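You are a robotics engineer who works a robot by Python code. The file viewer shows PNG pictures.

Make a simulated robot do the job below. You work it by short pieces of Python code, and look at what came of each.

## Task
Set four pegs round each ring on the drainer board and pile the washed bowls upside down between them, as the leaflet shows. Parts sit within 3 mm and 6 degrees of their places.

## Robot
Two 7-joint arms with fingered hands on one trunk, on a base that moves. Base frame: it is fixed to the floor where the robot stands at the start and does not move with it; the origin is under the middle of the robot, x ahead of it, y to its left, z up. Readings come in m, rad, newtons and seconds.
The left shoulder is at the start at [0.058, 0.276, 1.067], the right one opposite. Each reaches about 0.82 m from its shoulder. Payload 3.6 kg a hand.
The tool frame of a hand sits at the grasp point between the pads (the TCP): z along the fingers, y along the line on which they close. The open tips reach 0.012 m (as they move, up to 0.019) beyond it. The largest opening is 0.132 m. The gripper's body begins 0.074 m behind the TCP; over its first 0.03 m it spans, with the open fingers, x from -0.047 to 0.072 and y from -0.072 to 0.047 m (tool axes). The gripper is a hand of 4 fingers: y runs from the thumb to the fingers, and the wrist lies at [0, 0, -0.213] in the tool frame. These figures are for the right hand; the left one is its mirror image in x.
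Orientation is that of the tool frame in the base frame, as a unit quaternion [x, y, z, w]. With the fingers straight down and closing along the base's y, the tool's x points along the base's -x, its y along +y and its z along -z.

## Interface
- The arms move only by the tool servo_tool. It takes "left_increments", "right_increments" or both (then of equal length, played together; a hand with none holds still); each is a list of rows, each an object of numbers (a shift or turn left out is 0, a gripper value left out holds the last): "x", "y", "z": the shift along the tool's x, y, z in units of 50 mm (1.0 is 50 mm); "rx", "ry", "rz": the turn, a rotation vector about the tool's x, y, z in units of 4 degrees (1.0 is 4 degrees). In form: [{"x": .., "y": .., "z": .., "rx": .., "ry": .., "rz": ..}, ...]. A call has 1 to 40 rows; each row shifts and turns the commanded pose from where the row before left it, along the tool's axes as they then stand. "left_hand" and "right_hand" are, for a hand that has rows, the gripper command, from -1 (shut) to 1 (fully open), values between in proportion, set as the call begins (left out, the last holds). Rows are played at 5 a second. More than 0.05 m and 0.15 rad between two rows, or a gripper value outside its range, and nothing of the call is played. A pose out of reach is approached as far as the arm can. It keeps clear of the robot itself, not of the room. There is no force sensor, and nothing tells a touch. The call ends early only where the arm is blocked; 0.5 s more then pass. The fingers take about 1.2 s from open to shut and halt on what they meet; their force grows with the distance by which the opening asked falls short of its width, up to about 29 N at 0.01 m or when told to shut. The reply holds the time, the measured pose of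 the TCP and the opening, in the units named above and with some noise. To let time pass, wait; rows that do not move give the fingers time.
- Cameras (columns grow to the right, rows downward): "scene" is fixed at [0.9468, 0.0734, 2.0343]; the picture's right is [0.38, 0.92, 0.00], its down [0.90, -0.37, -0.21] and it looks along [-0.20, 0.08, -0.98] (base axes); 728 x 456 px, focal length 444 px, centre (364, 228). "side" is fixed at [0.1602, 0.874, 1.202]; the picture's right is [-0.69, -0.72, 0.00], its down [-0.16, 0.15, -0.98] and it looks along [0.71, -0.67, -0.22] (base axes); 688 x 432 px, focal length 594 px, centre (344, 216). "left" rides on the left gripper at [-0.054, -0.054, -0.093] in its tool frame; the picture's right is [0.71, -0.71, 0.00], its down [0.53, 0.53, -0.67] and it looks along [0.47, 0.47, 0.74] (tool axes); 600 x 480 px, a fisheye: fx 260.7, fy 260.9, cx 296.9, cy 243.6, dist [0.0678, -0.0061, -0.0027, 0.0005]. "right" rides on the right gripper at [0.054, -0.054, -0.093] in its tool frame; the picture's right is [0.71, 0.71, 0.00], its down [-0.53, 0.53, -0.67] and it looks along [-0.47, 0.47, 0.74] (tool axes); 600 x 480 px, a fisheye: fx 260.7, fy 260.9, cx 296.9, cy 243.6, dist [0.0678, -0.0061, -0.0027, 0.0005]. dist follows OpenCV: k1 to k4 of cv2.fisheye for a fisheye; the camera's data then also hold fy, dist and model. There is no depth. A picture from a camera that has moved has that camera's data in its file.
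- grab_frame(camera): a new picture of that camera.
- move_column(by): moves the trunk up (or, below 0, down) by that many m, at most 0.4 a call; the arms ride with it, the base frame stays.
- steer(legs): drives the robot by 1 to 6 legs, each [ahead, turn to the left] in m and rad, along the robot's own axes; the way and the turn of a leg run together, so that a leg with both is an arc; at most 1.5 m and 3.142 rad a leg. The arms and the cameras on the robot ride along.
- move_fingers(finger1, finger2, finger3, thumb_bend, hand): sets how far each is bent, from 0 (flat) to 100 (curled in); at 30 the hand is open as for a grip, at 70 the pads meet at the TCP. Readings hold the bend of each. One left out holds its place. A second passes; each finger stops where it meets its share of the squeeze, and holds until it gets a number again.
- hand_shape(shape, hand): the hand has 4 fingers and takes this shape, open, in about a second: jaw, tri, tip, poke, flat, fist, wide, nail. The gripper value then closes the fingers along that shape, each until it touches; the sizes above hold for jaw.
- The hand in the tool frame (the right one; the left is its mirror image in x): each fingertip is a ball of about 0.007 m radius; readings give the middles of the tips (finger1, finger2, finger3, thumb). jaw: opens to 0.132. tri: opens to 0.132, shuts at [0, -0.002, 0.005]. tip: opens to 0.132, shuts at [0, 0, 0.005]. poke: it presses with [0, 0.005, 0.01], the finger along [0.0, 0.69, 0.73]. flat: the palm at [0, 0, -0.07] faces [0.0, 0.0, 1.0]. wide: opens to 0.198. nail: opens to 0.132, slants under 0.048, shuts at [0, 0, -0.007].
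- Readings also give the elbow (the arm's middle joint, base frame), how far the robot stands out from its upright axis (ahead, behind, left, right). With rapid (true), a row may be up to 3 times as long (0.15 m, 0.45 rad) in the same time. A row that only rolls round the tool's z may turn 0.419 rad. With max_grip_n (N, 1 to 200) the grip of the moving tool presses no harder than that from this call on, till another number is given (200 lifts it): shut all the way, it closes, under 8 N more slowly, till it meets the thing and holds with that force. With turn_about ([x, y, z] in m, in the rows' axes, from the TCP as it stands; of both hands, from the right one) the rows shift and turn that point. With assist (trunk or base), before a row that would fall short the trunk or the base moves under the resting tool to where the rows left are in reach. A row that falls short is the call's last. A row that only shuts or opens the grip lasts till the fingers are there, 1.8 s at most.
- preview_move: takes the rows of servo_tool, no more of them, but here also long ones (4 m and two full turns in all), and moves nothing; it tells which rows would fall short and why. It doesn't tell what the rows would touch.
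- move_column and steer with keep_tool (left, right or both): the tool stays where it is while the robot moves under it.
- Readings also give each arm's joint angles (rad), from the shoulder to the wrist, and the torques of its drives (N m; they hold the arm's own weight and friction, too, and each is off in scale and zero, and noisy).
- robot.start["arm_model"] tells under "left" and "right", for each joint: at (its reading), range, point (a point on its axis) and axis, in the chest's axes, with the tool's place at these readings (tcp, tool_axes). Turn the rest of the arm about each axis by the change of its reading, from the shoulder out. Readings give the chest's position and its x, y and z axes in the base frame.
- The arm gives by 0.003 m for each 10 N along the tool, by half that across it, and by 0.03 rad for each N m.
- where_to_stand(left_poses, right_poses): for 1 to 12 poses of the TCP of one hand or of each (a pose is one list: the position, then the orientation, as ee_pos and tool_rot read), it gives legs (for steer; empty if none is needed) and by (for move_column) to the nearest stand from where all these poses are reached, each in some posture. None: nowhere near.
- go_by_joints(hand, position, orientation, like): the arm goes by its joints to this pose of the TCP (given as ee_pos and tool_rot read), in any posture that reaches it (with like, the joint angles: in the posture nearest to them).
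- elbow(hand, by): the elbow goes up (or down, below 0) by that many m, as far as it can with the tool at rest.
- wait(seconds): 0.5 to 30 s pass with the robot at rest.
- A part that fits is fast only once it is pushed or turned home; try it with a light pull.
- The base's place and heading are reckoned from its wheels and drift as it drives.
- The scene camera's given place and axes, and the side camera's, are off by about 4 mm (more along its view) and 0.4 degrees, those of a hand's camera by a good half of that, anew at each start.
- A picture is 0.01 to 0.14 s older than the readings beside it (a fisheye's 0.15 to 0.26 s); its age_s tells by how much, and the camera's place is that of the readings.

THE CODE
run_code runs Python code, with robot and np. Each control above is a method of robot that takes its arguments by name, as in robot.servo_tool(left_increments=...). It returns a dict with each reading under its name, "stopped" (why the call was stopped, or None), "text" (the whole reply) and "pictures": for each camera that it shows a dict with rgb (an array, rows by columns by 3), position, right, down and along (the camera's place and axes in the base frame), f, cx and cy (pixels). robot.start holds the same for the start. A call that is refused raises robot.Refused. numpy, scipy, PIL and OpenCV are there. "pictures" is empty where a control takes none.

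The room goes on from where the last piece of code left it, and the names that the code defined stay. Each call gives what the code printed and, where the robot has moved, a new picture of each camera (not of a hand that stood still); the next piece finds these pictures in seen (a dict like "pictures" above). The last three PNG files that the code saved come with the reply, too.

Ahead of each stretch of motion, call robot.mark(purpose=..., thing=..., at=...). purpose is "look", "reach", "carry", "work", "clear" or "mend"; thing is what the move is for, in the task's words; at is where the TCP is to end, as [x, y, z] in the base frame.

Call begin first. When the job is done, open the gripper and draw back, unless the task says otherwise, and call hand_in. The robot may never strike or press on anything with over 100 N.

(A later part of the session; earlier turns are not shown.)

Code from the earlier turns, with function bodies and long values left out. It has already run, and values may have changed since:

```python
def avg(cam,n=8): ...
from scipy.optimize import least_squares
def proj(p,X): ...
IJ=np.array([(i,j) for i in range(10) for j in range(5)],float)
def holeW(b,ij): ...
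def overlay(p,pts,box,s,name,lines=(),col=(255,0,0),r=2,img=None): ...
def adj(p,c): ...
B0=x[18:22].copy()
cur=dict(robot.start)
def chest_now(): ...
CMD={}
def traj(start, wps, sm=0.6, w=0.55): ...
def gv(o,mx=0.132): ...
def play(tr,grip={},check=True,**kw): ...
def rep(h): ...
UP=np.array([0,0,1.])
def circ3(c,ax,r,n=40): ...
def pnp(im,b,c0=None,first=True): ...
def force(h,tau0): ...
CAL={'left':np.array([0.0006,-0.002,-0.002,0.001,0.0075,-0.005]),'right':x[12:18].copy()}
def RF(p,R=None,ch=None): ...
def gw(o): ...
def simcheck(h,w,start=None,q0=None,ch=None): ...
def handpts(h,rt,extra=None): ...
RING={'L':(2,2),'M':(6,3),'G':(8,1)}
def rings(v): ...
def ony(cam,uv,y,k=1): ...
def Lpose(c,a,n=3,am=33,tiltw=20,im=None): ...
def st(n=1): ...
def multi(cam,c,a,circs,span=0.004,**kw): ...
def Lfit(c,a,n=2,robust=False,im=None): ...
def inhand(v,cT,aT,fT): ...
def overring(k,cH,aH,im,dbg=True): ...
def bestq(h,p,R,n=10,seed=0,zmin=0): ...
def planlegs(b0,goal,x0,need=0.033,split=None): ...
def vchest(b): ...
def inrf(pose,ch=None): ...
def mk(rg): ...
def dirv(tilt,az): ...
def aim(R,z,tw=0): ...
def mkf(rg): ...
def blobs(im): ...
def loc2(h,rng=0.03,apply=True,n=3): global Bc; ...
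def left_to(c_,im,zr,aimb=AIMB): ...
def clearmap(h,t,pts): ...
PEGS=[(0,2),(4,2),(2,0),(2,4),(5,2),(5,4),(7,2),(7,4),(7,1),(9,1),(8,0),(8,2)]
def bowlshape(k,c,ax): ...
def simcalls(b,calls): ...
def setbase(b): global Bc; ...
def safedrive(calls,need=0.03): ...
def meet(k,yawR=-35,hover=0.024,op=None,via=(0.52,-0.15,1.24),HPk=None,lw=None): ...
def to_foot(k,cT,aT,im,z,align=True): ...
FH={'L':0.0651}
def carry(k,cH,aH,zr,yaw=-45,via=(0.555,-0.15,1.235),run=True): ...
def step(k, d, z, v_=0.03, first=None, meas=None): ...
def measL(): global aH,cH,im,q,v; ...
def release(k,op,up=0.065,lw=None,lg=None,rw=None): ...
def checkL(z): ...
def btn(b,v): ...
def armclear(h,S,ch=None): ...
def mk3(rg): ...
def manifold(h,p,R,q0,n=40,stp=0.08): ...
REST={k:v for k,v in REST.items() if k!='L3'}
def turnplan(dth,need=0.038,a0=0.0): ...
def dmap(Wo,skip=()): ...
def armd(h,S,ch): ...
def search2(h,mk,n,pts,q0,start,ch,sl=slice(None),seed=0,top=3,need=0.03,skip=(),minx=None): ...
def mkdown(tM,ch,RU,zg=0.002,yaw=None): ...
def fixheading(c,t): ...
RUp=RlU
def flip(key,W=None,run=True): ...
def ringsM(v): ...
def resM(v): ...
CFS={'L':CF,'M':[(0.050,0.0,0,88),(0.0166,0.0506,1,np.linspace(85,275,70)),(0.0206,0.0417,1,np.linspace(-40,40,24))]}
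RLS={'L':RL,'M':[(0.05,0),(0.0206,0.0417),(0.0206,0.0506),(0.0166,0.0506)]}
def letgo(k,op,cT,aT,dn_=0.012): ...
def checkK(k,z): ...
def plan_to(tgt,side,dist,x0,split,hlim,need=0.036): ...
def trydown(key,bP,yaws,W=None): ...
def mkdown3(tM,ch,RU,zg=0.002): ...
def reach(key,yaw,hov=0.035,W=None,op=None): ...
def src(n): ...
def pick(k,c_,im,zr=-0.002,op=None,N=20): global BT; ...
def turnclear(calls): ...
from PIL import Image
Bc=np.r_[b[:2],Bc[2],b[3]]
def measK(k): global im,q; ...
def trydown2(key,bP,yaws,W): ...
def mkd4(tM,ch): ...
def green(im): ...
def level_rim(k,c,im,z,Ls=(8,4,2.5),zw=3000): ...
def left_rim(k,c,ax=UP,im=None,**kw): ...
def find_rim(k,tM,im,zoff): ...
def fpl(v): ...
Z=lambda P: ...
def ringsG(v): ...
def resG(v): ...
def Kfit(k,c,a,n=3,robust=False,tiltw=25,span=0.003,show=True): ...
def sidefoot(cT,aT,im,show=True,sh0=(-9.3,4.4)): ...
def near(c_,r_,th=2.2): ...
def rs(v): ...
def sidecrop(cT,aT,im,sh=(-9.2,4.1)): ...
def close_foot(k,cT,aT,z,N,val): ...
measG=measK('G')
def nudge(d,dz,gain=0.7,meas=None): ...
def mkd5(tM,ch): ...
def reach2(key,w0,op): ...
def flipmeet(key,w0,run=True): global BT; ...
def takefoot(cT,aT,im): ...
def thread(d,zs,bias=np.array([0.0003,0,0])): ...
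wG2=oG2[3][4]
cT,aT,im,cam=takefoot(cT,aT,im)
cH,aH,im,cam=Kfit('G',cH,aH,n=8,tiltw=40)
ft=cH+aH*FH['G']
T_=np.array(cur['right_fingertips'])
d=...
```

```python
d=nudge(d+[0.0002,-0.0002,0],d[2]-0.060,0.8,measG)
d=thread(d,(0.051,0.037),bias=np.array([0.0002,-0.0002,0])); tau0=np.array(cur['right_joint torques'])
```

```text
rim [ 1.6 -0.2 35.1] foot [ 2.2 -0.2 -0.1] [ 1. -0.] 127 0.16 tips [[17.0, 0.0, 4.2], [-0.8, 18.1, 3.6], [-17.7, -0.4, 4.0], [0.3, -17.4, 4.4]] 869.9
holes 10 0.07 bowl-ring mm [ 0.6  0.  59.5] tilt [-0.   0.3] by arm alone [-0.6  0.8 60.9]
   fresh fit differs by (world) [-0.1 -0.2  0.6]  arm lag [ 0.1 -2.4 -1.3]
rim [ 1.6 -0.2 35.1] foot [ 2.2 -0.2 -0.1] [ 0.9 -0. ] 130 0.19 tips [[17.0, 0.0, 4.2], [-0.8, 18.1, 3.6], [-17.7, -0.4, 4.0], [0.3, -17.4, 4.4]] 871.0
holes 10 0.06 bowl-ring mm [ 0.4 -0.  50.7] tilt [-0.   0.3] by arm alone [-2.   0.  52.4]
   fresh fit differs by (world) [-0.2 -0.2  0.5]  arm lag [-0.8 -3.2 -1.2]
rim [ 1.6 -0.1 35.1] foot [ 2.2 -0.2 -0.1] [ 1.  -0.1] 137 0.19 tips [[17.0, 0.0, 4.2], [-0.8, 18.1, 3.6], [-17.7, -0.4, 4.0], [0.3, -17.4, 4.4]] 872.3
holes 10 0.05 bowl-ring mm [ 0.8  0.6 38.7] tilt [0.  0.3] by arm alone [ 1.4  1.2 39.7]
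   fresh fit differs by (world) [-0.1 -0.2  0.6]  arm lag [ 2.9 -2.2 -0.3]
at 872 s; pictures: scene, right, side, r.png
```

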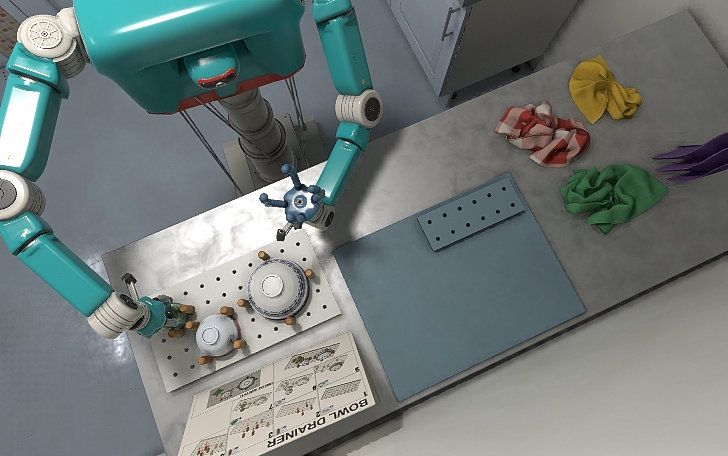

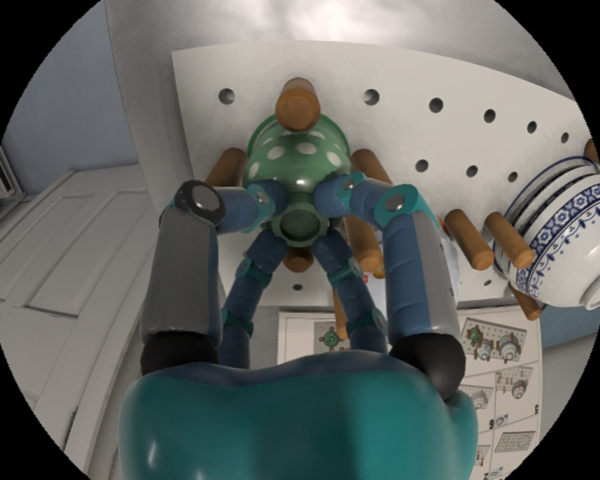

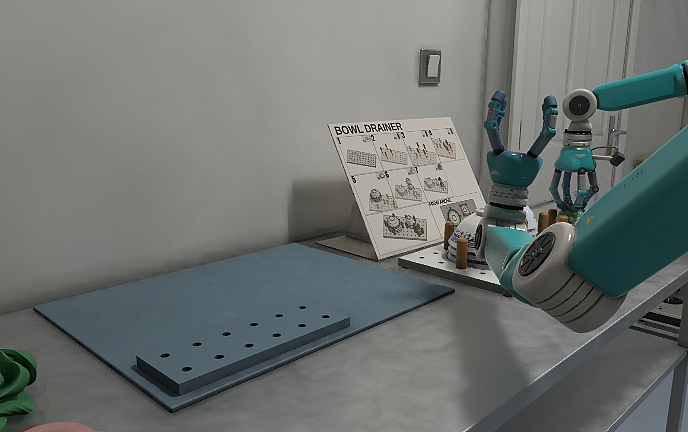

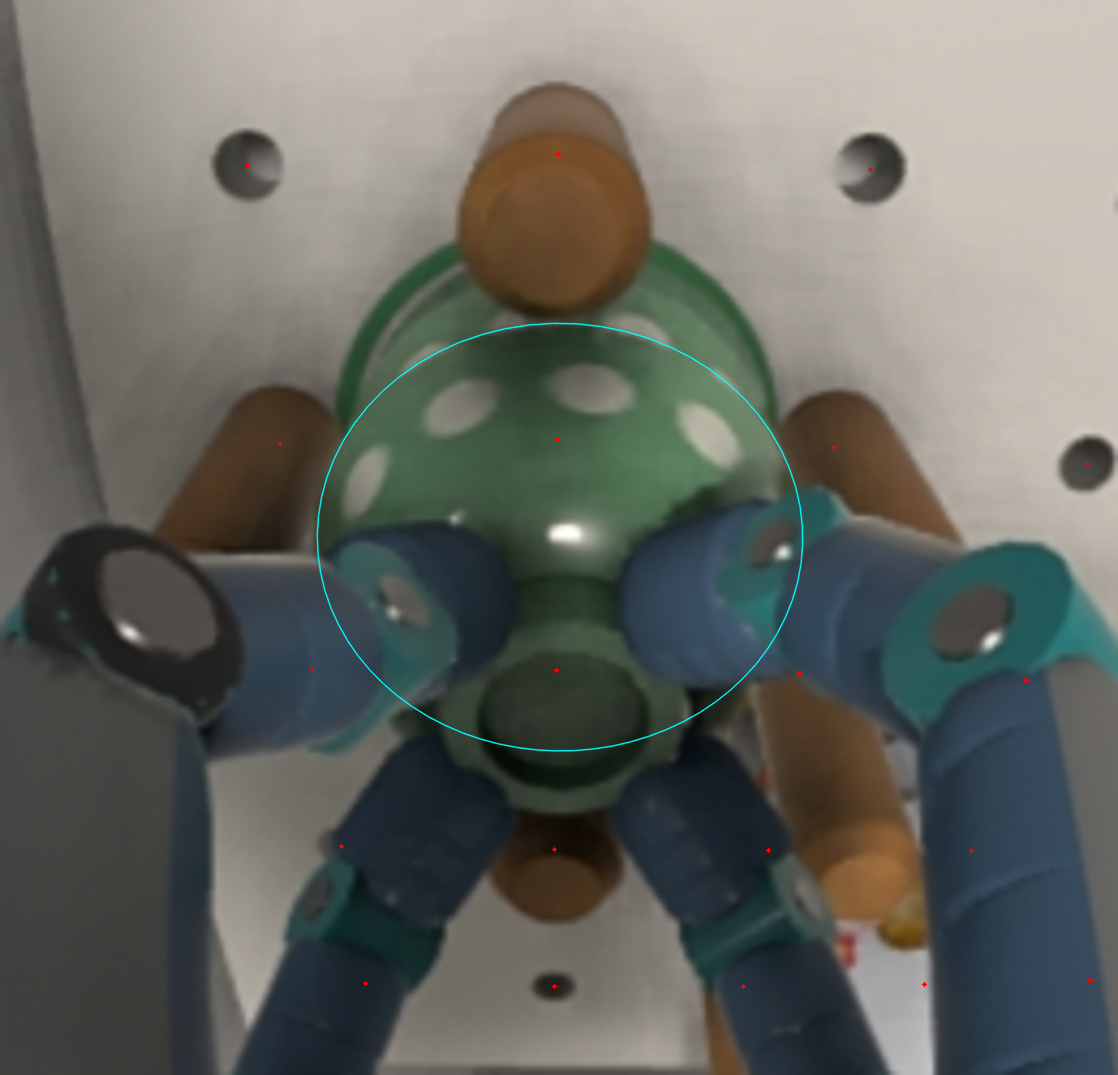

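```python
d=nudge(d-[0,0.0003,0],d[2]-0.028,0.7,measG); F=force('right',tau0); print(F.round(1))
if F[2]<2.5:
    d=nudge(d-[0,0.0003,0],0.0025,0.5,measG); F=force('right',tau0); print(F.round(1))
```

```text
rim [ 2.  -0.  34.4] foot [ 2.3 -0.5 -0.7] [ 0.5 -0.8] 113 0.19 tips [[17.0, 0.0, 4.2], [0.1, 16.8, 3.3], [-17.7, -0.4, 4.0], [0.3, -17.4, 4.4]] 873.4
holes 10 0.05 bowl-ring mm [ 0.4  1.5 30.1] tilt [-0.2  0.3] by arm alone [-0.8  3.  32.6]
   fresh fit differs by (world) [-0.3  0.2  1.2]  arm lag [ 1.1 -0.2  3.3]
[-0.1 -0.   6.4]
at 873 s; pictures: scene, right, side, r.png
```

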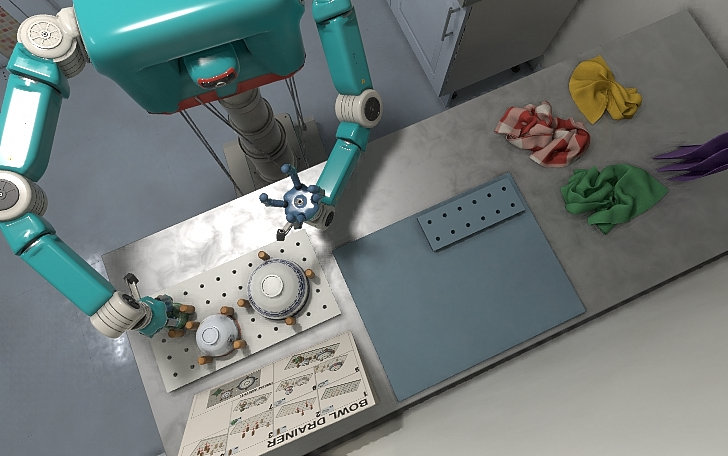

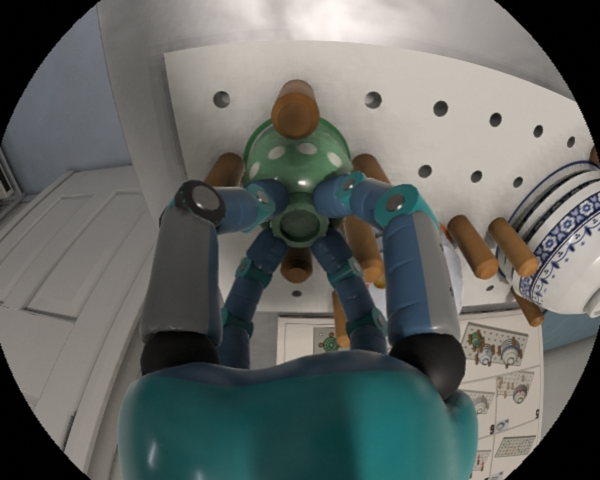

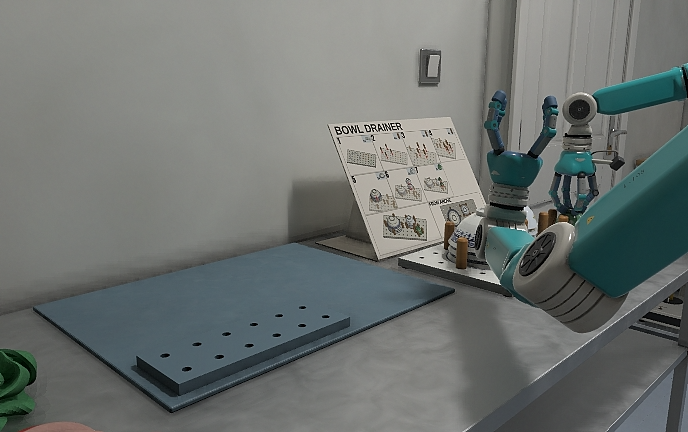

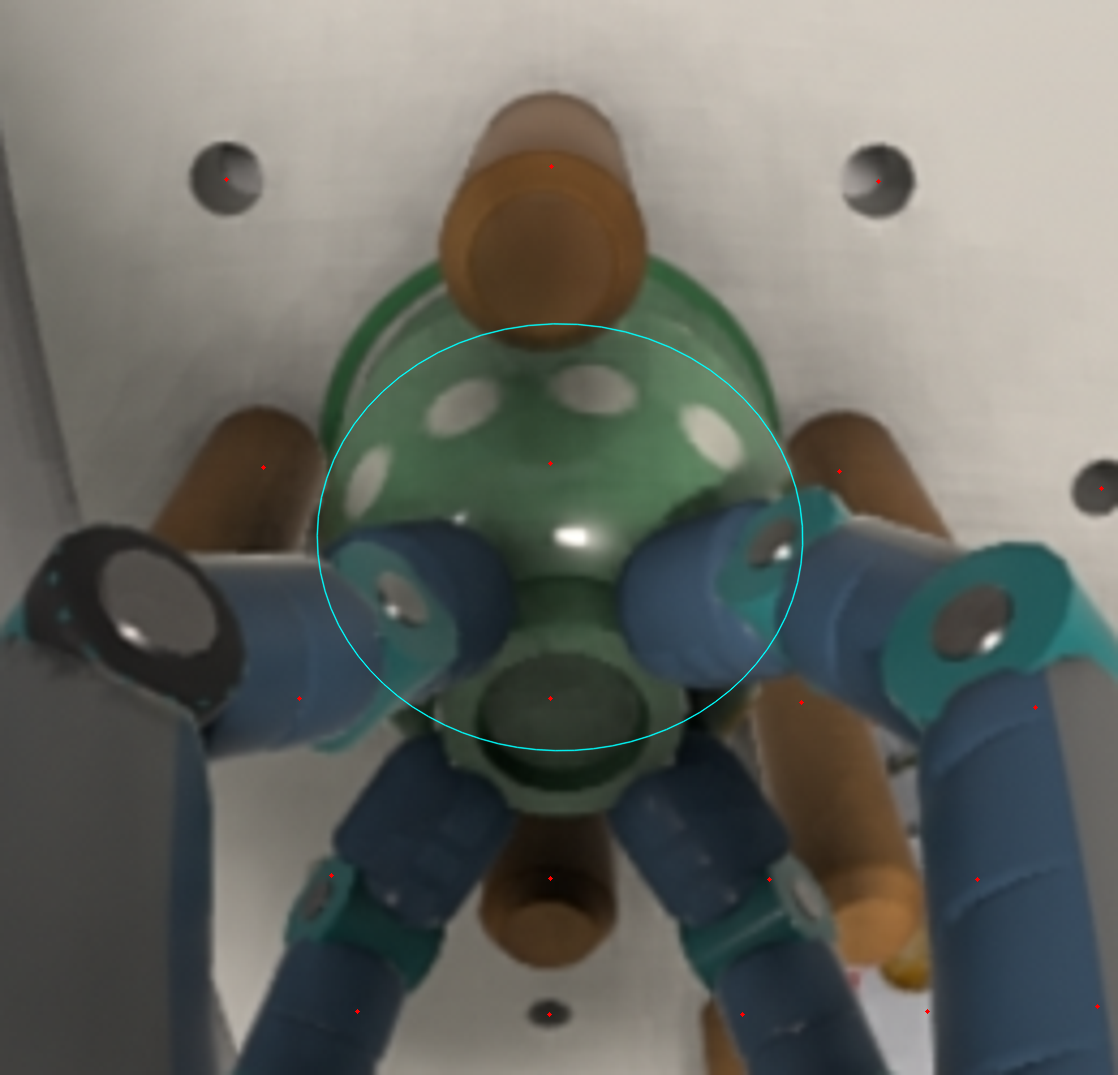

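```python
release('G',0.034,up=0.055); REST['pileG'][2]=0.936
q=checkK('G',0.031); im2,b=loc2('right',rng=0.02)
```

```text
right tcp [ 0.7189 -0.3739  0.9883] err mm [ 1.4 -0.2  1. ] rot err deg [-0.18  0.1  -0.15] open 0.0343 t 876.1
placed: rim [-0.6  1.4 32.9] foot [-0.6  1.7 68.1] tilt [0.1 0.4] 128 0.21 holes 11 0.08
right holes 12 0.44 [ 0.6676 -0.0156  0.8718  0.0125] was [ 0.6677 -0.0167  0.8674  0.0143] base [ 0.1791 -0.015  -0.0569]
base [ 0.1791 -0.015 ] -3.3 clearance 0.044
at 876 s; pictures: scene, right, side, r.png
```

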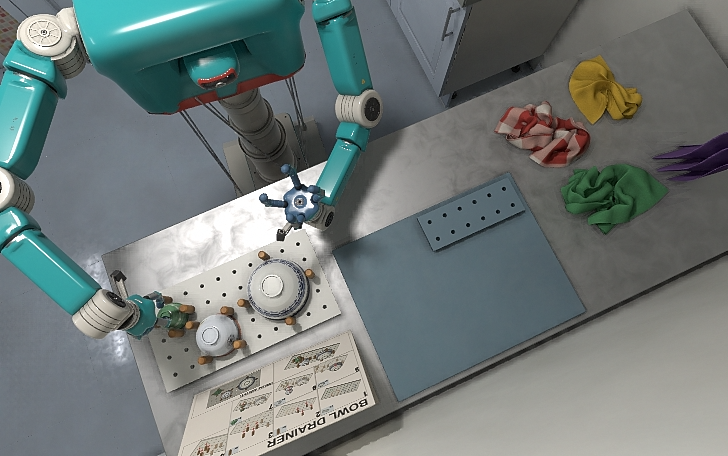

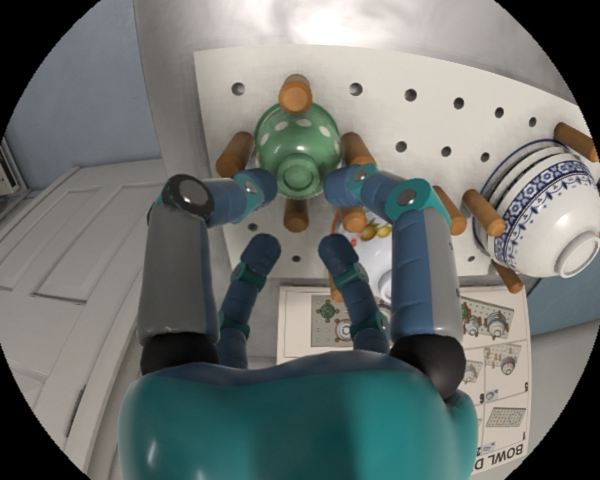

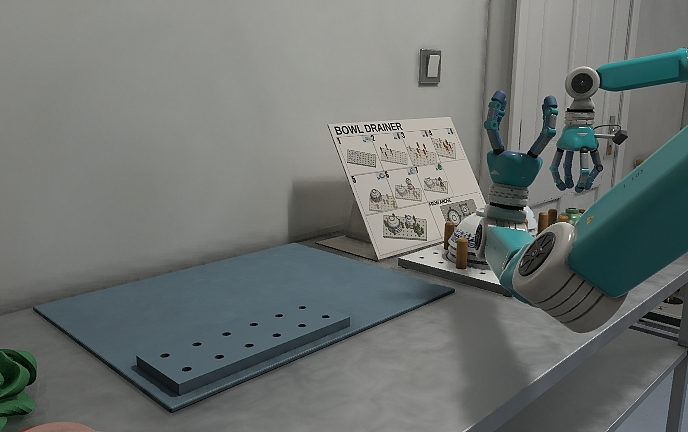

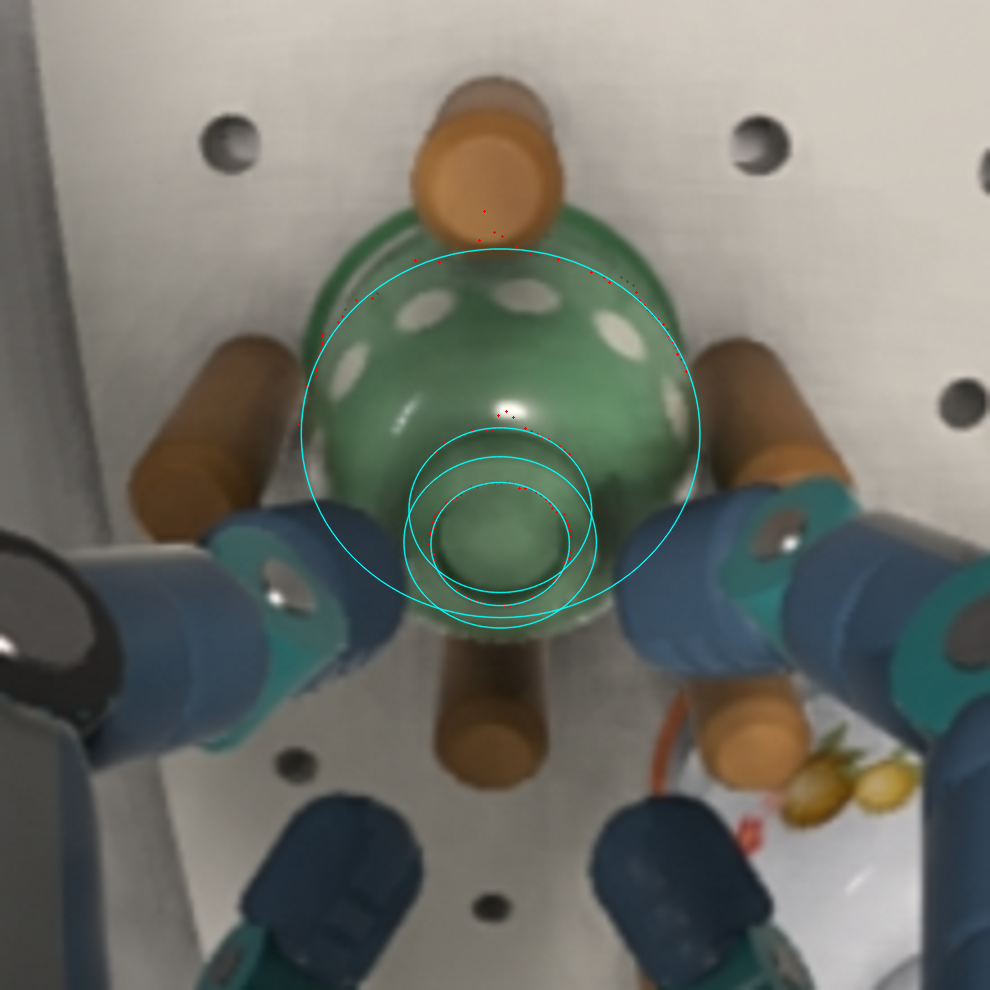

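```python
p0,R0=CMD['right']; wr=[(p0+[0,0,0.05],R0,0.12),(RF([0.46,-0.27,1.14])[0],R0,0.18)]
wl=[(*RF([0.38,0.22,1.26],RUp),0.15)]
SR=simcheck('right',wr); SL=simcheck('left',wl); print(armd('left',SL,chest_now()),armd('right',SR,chest_now()))
tr=traj(CMD['right'],wr); tl=traj(CMD['left'],wl); clearmap('right',tr,handpts('right',0.06))
assert SR[:,7].max()<1e-3 and SL[:,7].max()<1e-3
robot.mark(purpose='clear',thing='drainer board, both hands draw back',at=[float(x) for x in wr[-1][0]])
play({'left':tl,'right':tr},{'right':gv(0.11),'left':gw(0.12)}); rep('right'); rep('left')
sc=avg('scene',8); Image.fromarray(sc['rgb'][220:400,125:355]).resize((1380,1080),Image.BICUBIC).save('c.png')
sd=avg('side',8); Image.fromarray(sd['rgb'][180:305,390:630]).resize((1440,750),Image.BICUBIC).save('s.png')
```

```text
right margin 0.41 step 0.13 err 0.000 [ 1.69  1.17 -1.39  1.72  1.88 -1.6   0.02] elbow min z 1.25
left margin 0.52 step 0.12 err 0.000 [ 0.4   0.63 -0.55  1.91  0.64  1.19 -0.53] elbow min z 0.99
0.03446376997411909 0.2071494217654113
{'pileM': 0.035, 'pileG': 0.059, 'pegs': 0.055}
right tcp [ 0.6105 -0.319   1.1402] err mm [ 1.8 -0.4  0.2] rot err deg [-0.2  -0.07 -0.22] open 0.1095 t 878.4
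left tcp [0.5625 0.1749 1.2588] err mm [-3.5 -1.1 -1.2] rot err deg [ 0.12 -0.13  0.1 ] open 0.12 t 878.4
at 878 s; pictures: scene, right, left, side, c.png, s.png
```

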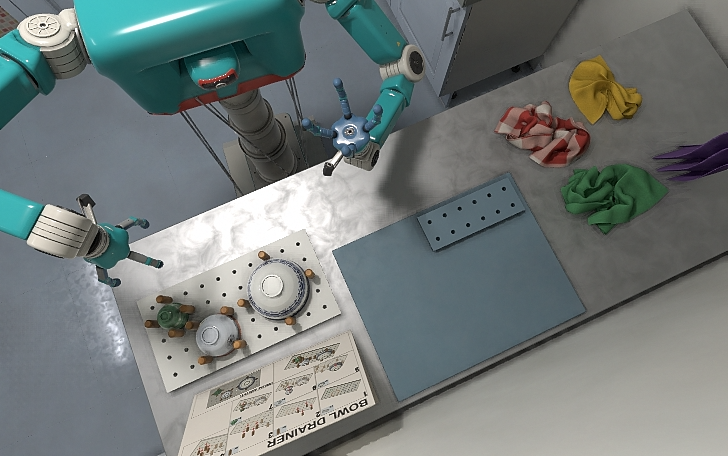

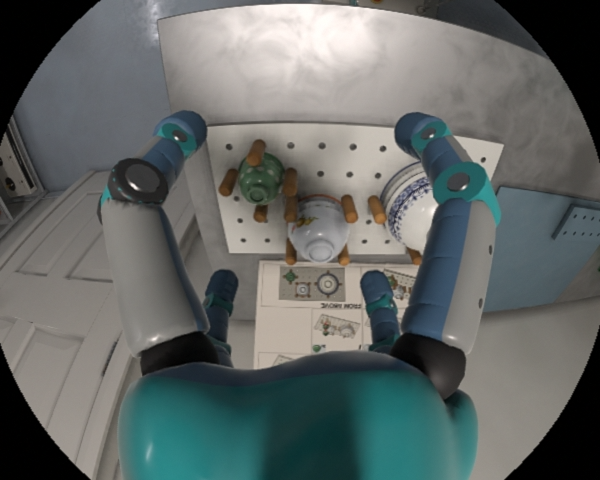

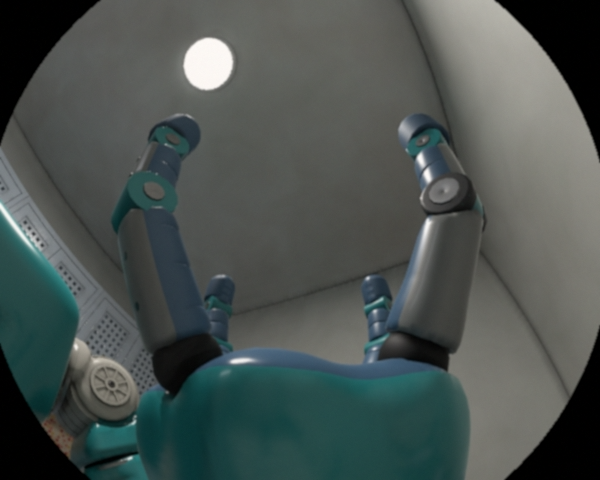

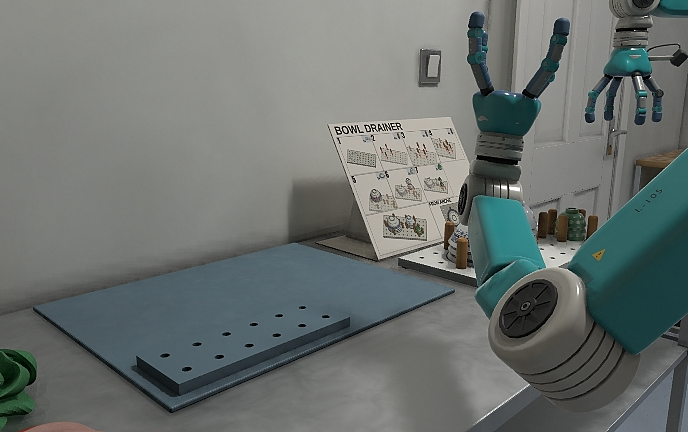

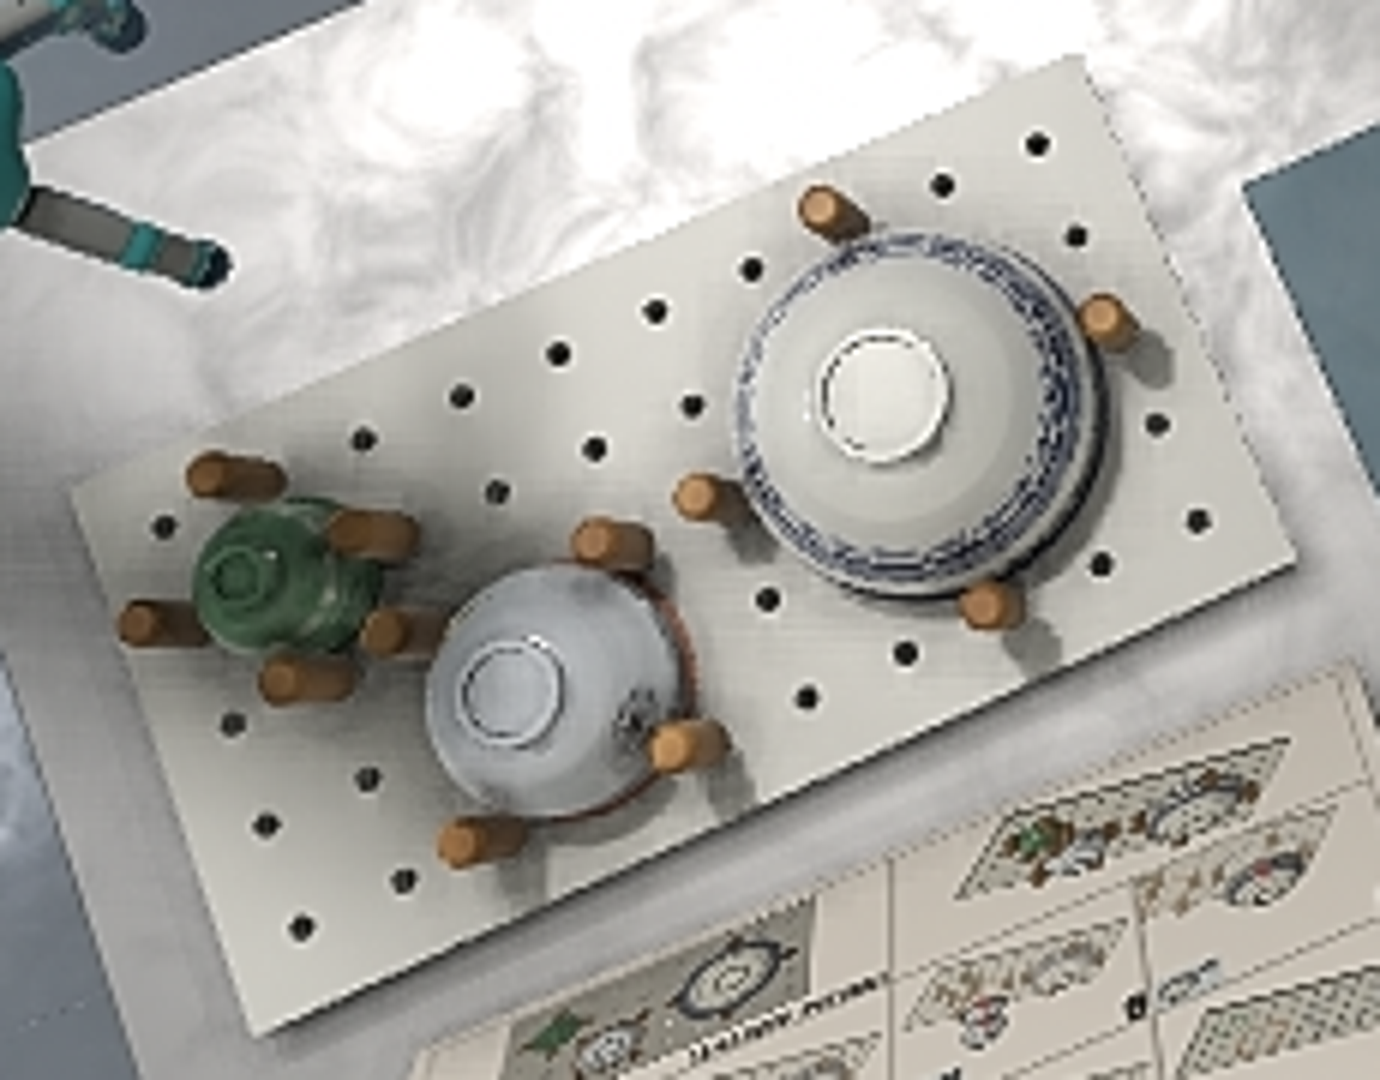

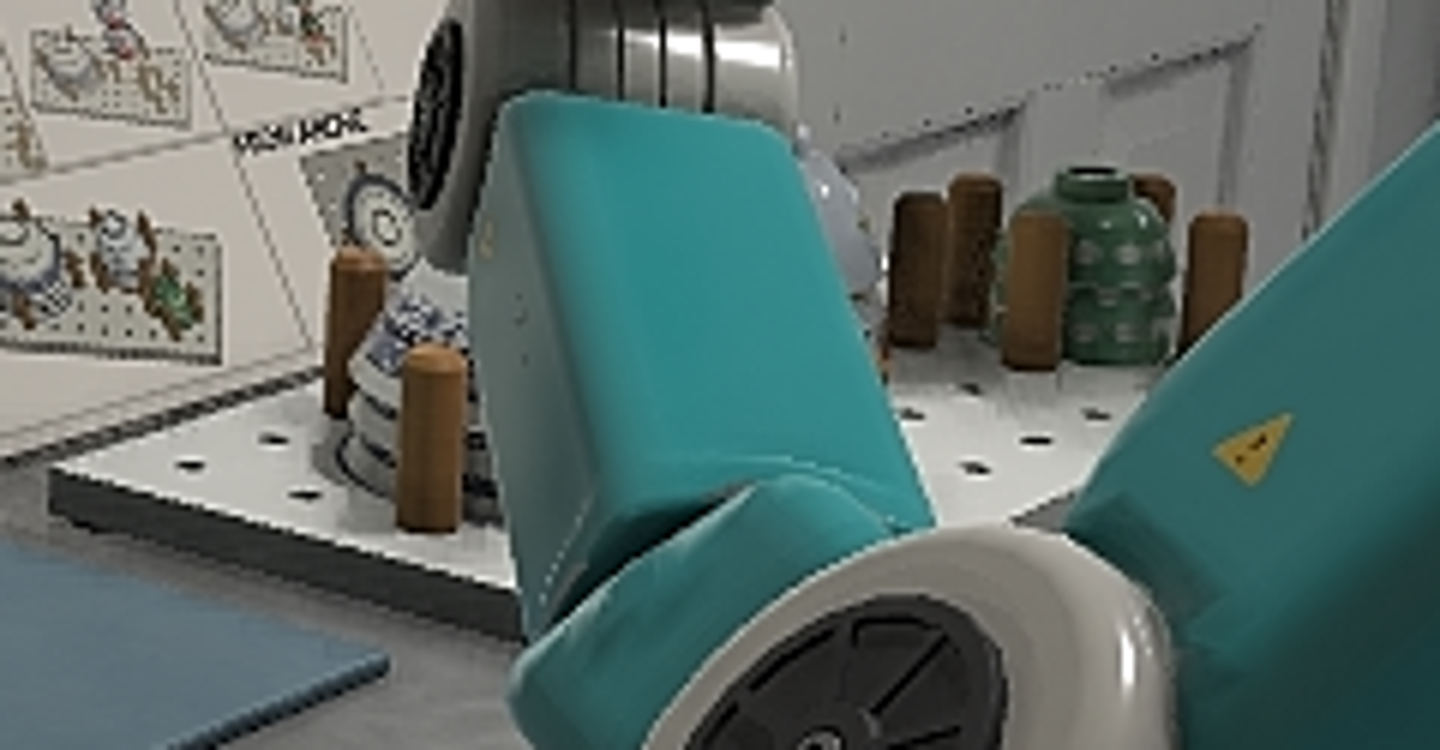

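```python
im2,b=loc2('right',rng=0.02,n=6)
im=avg('right',8); a=adj(im,CAL['right']); q,n,e=pnp(a,Bc); ln=[]
for k,z in (('M',0.0315),('G',0.031)):
    ring=holeW(Bc,np.array([RING[k]]))[0]
    c_,a_,n_,m_,e_=multi(q,ring+[0,0,z],UP.astype(float),CFS[k],span=0.001,Ls=(2,1.5),tiltw=25); print(k,'rim',((c_-ring)*1e3).round(1),'foot',((c_+a_*FH[k]-ring)*1e3).round(1),'tilt',np.degrees(a_[:2]).round(1),n_,round(m_,2))
    ln+=[proj(q,circ3(ring+[0,0,z+h],UP,r_,100)) for r_,h in RLS[k][:1]+RLS[k][2:3]]
PW=holeW(Bc,np.array(PEGS)); ln+=[proj(q,circ3(p+[0,0,0.0565],UP,0.007,40)) for p in PW]
overlay(q,[],(205,120,445,315),5.5,'r.png',lines=ln)
s0=robot.start['pictures']['scene']['rgb']; sc=avg('scene',6)
Image.fromarray(np.concatenate([s0,sc['rgb']],0)).resize((1092,1368),Image.BICUBIC).save('c.png')
# ideal places drawn into the scene picture, with the board's pose taken from its holes in that picture
U=blobs(sc); H0=proj(sc,holeW(B0,IJ)); dd=np.linalg.norm(U[:,None]-H0[None],axis=2); m=dd.min(1)<4; kk=dd.argmin(1)[m]
s=least_squares(lambda v:(proj(sc,holeW(v,IJ[kk]))-U[m]).ravel(),B0,loss='soft_l1',x_scale=1e-3); Bs=s.x; print(m.sum(),Bs,np.abs(s.fun).mean())
ln=[proj(sc,circ3(p+[0,0,0.0565],UP,0.007,40)) for p in holeW(Bs,np.array(PEGS))]
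for k,z in (('L',0.0305),('M',0.0305),('G',0.0305)):
    ring=holeW(Bs,np.array([RING[k]]))[0]; ln+=[proj(sc,circ3(ring+[0,0,z+h],UP,r_,100)) for r_,h in [RLS[k][0],RLS[k][-2]]]
overlay(sc,[],(135,240,325,375),7.5,'s.png',lines=ln)
```

```text
right holes 17 0.31 [ 0.6632 -0.0144  0.8724  0.013 ] was [ 0.6676 -0.0156  0.8674  0.0125] base [ 0.1827 -0.0141 -0.0575]
base [ 0.1827 -0.0141] -3.3 clearance 0.04
M rim [-1.6  0.2 32.9] foot [-1.8  0.1 83.5] tilt [-0.2 -0.1] 127 0.26
G rim [-2.6  2.6 36.5] foot [-2.7  2.6 71.7] tilt [-0.  -0.1] 107 0.24
7 [ 0.6846 -0.0105  0.8675  0.0337] 0.502703605212657
at 878 s; pictures: r.png, c.png, s.png
```

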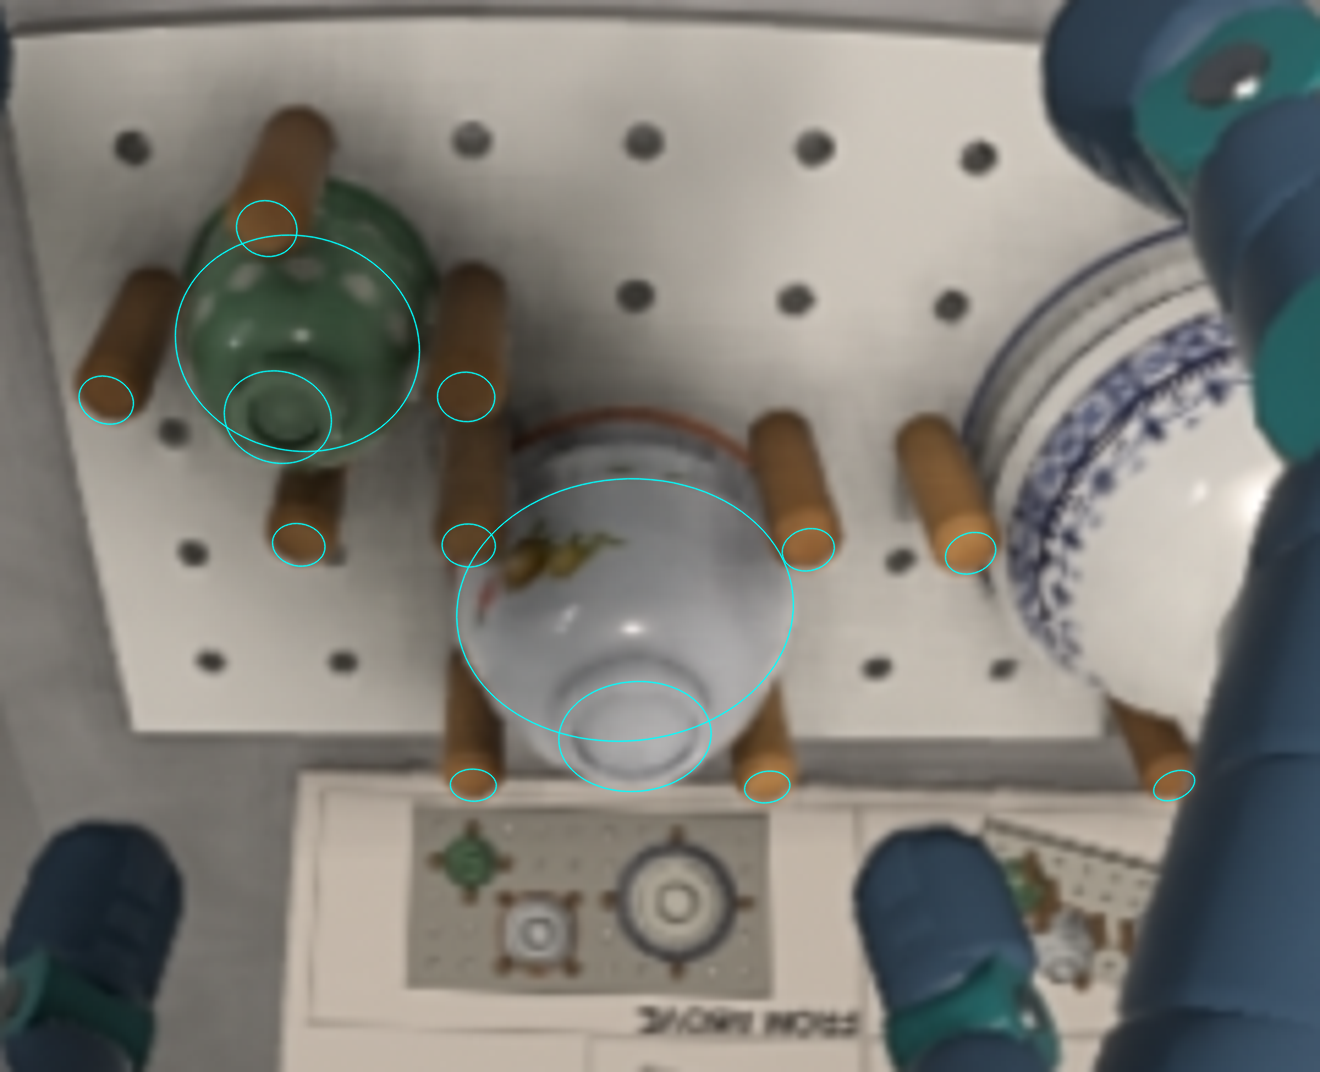

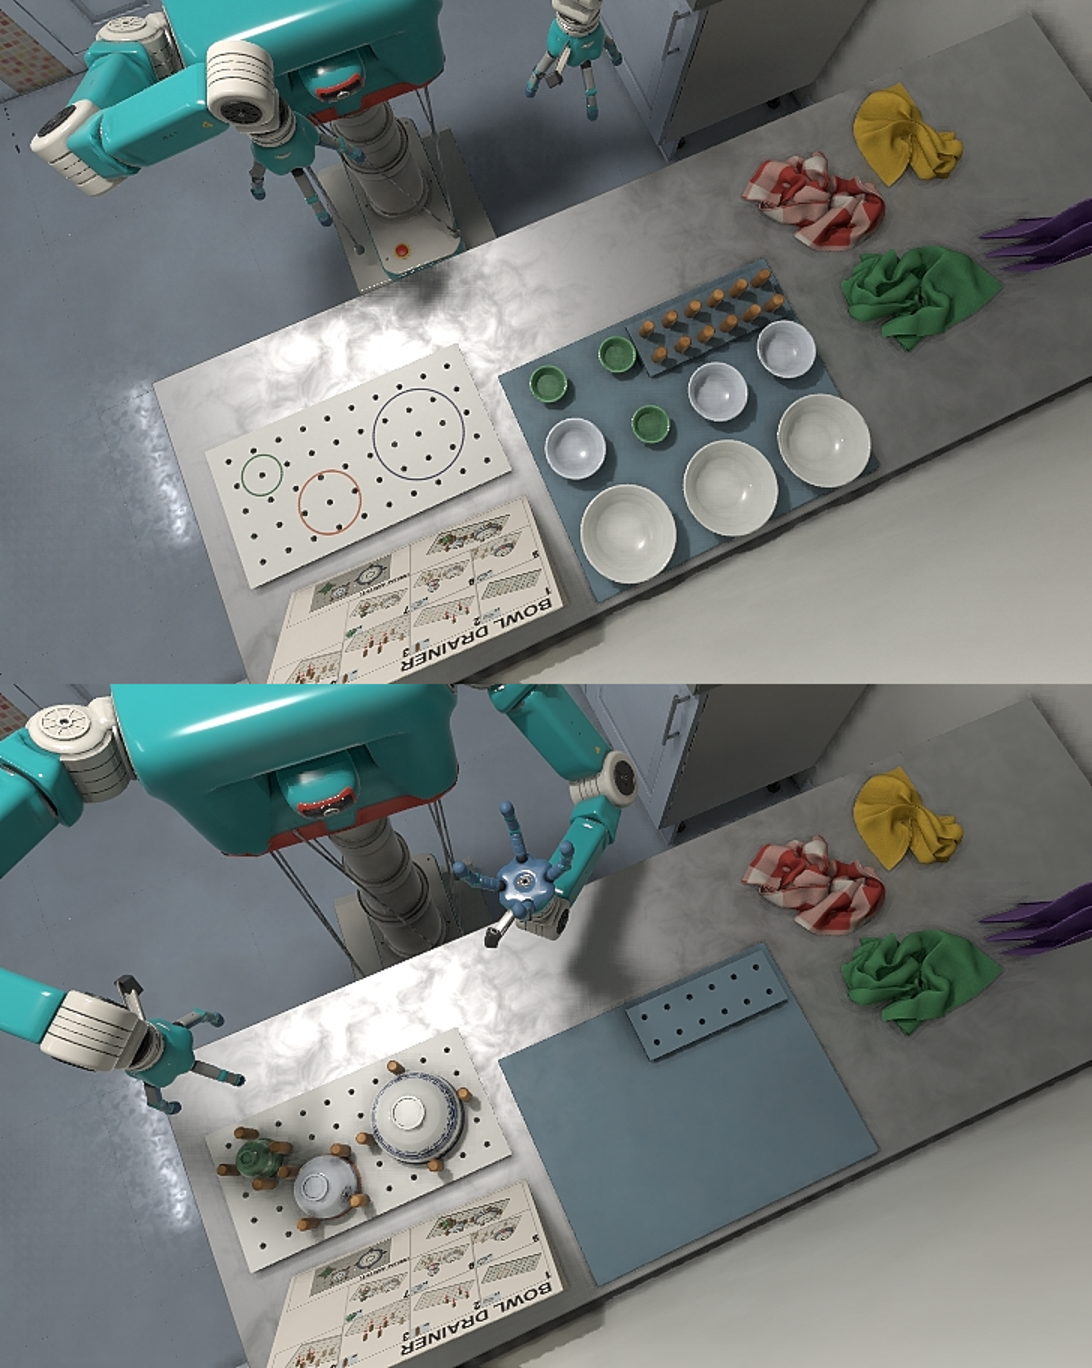

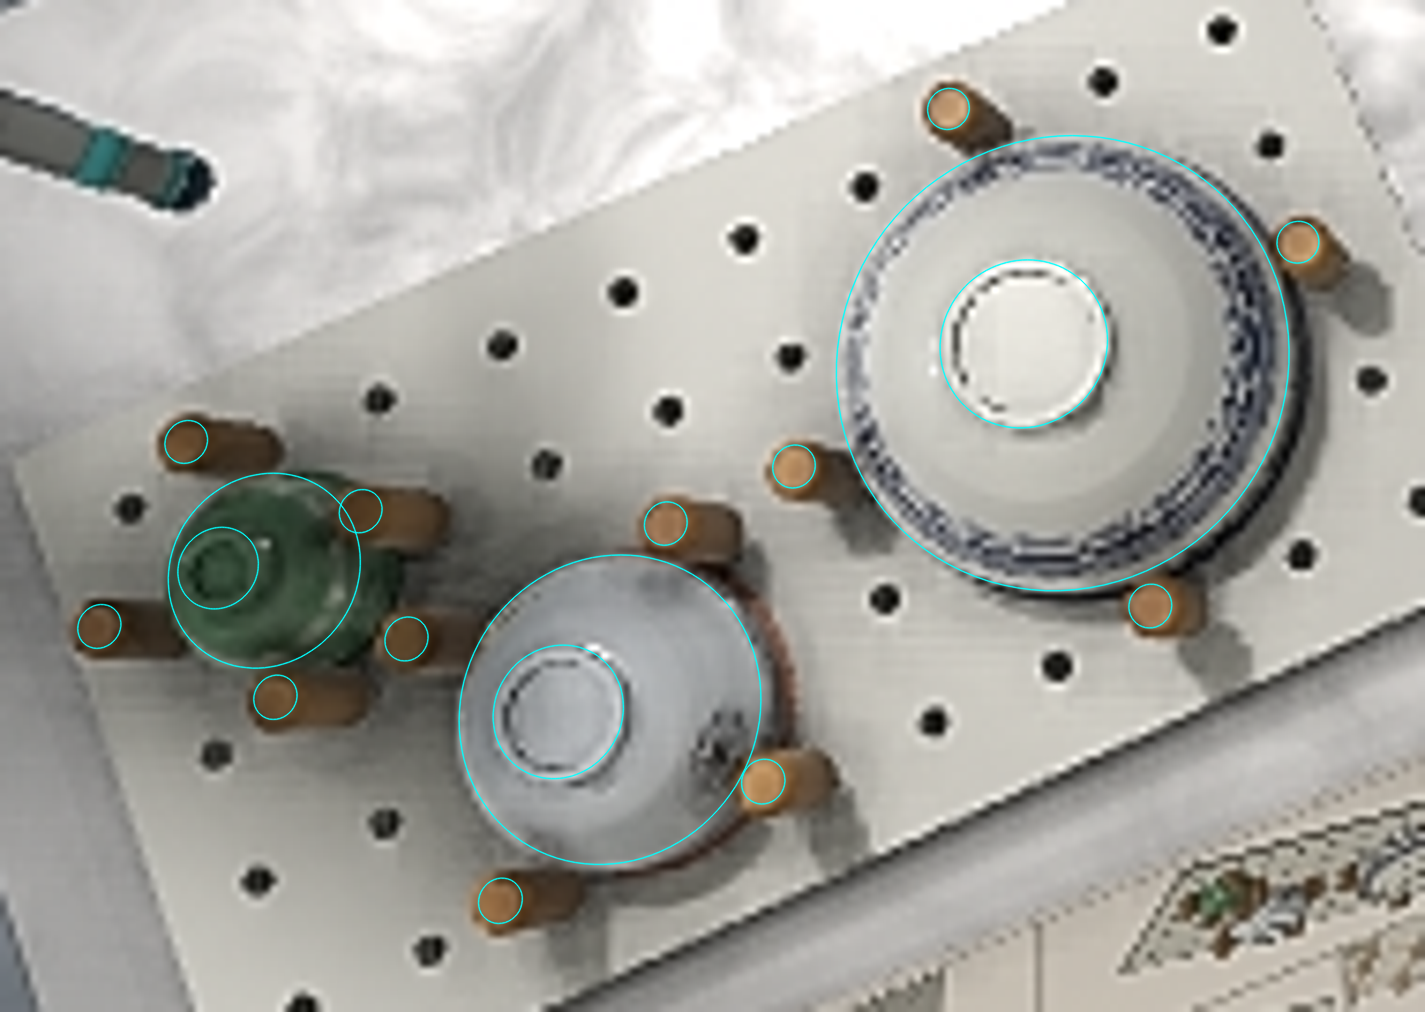

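Request:
hand_in()

```text
Handed in.
```

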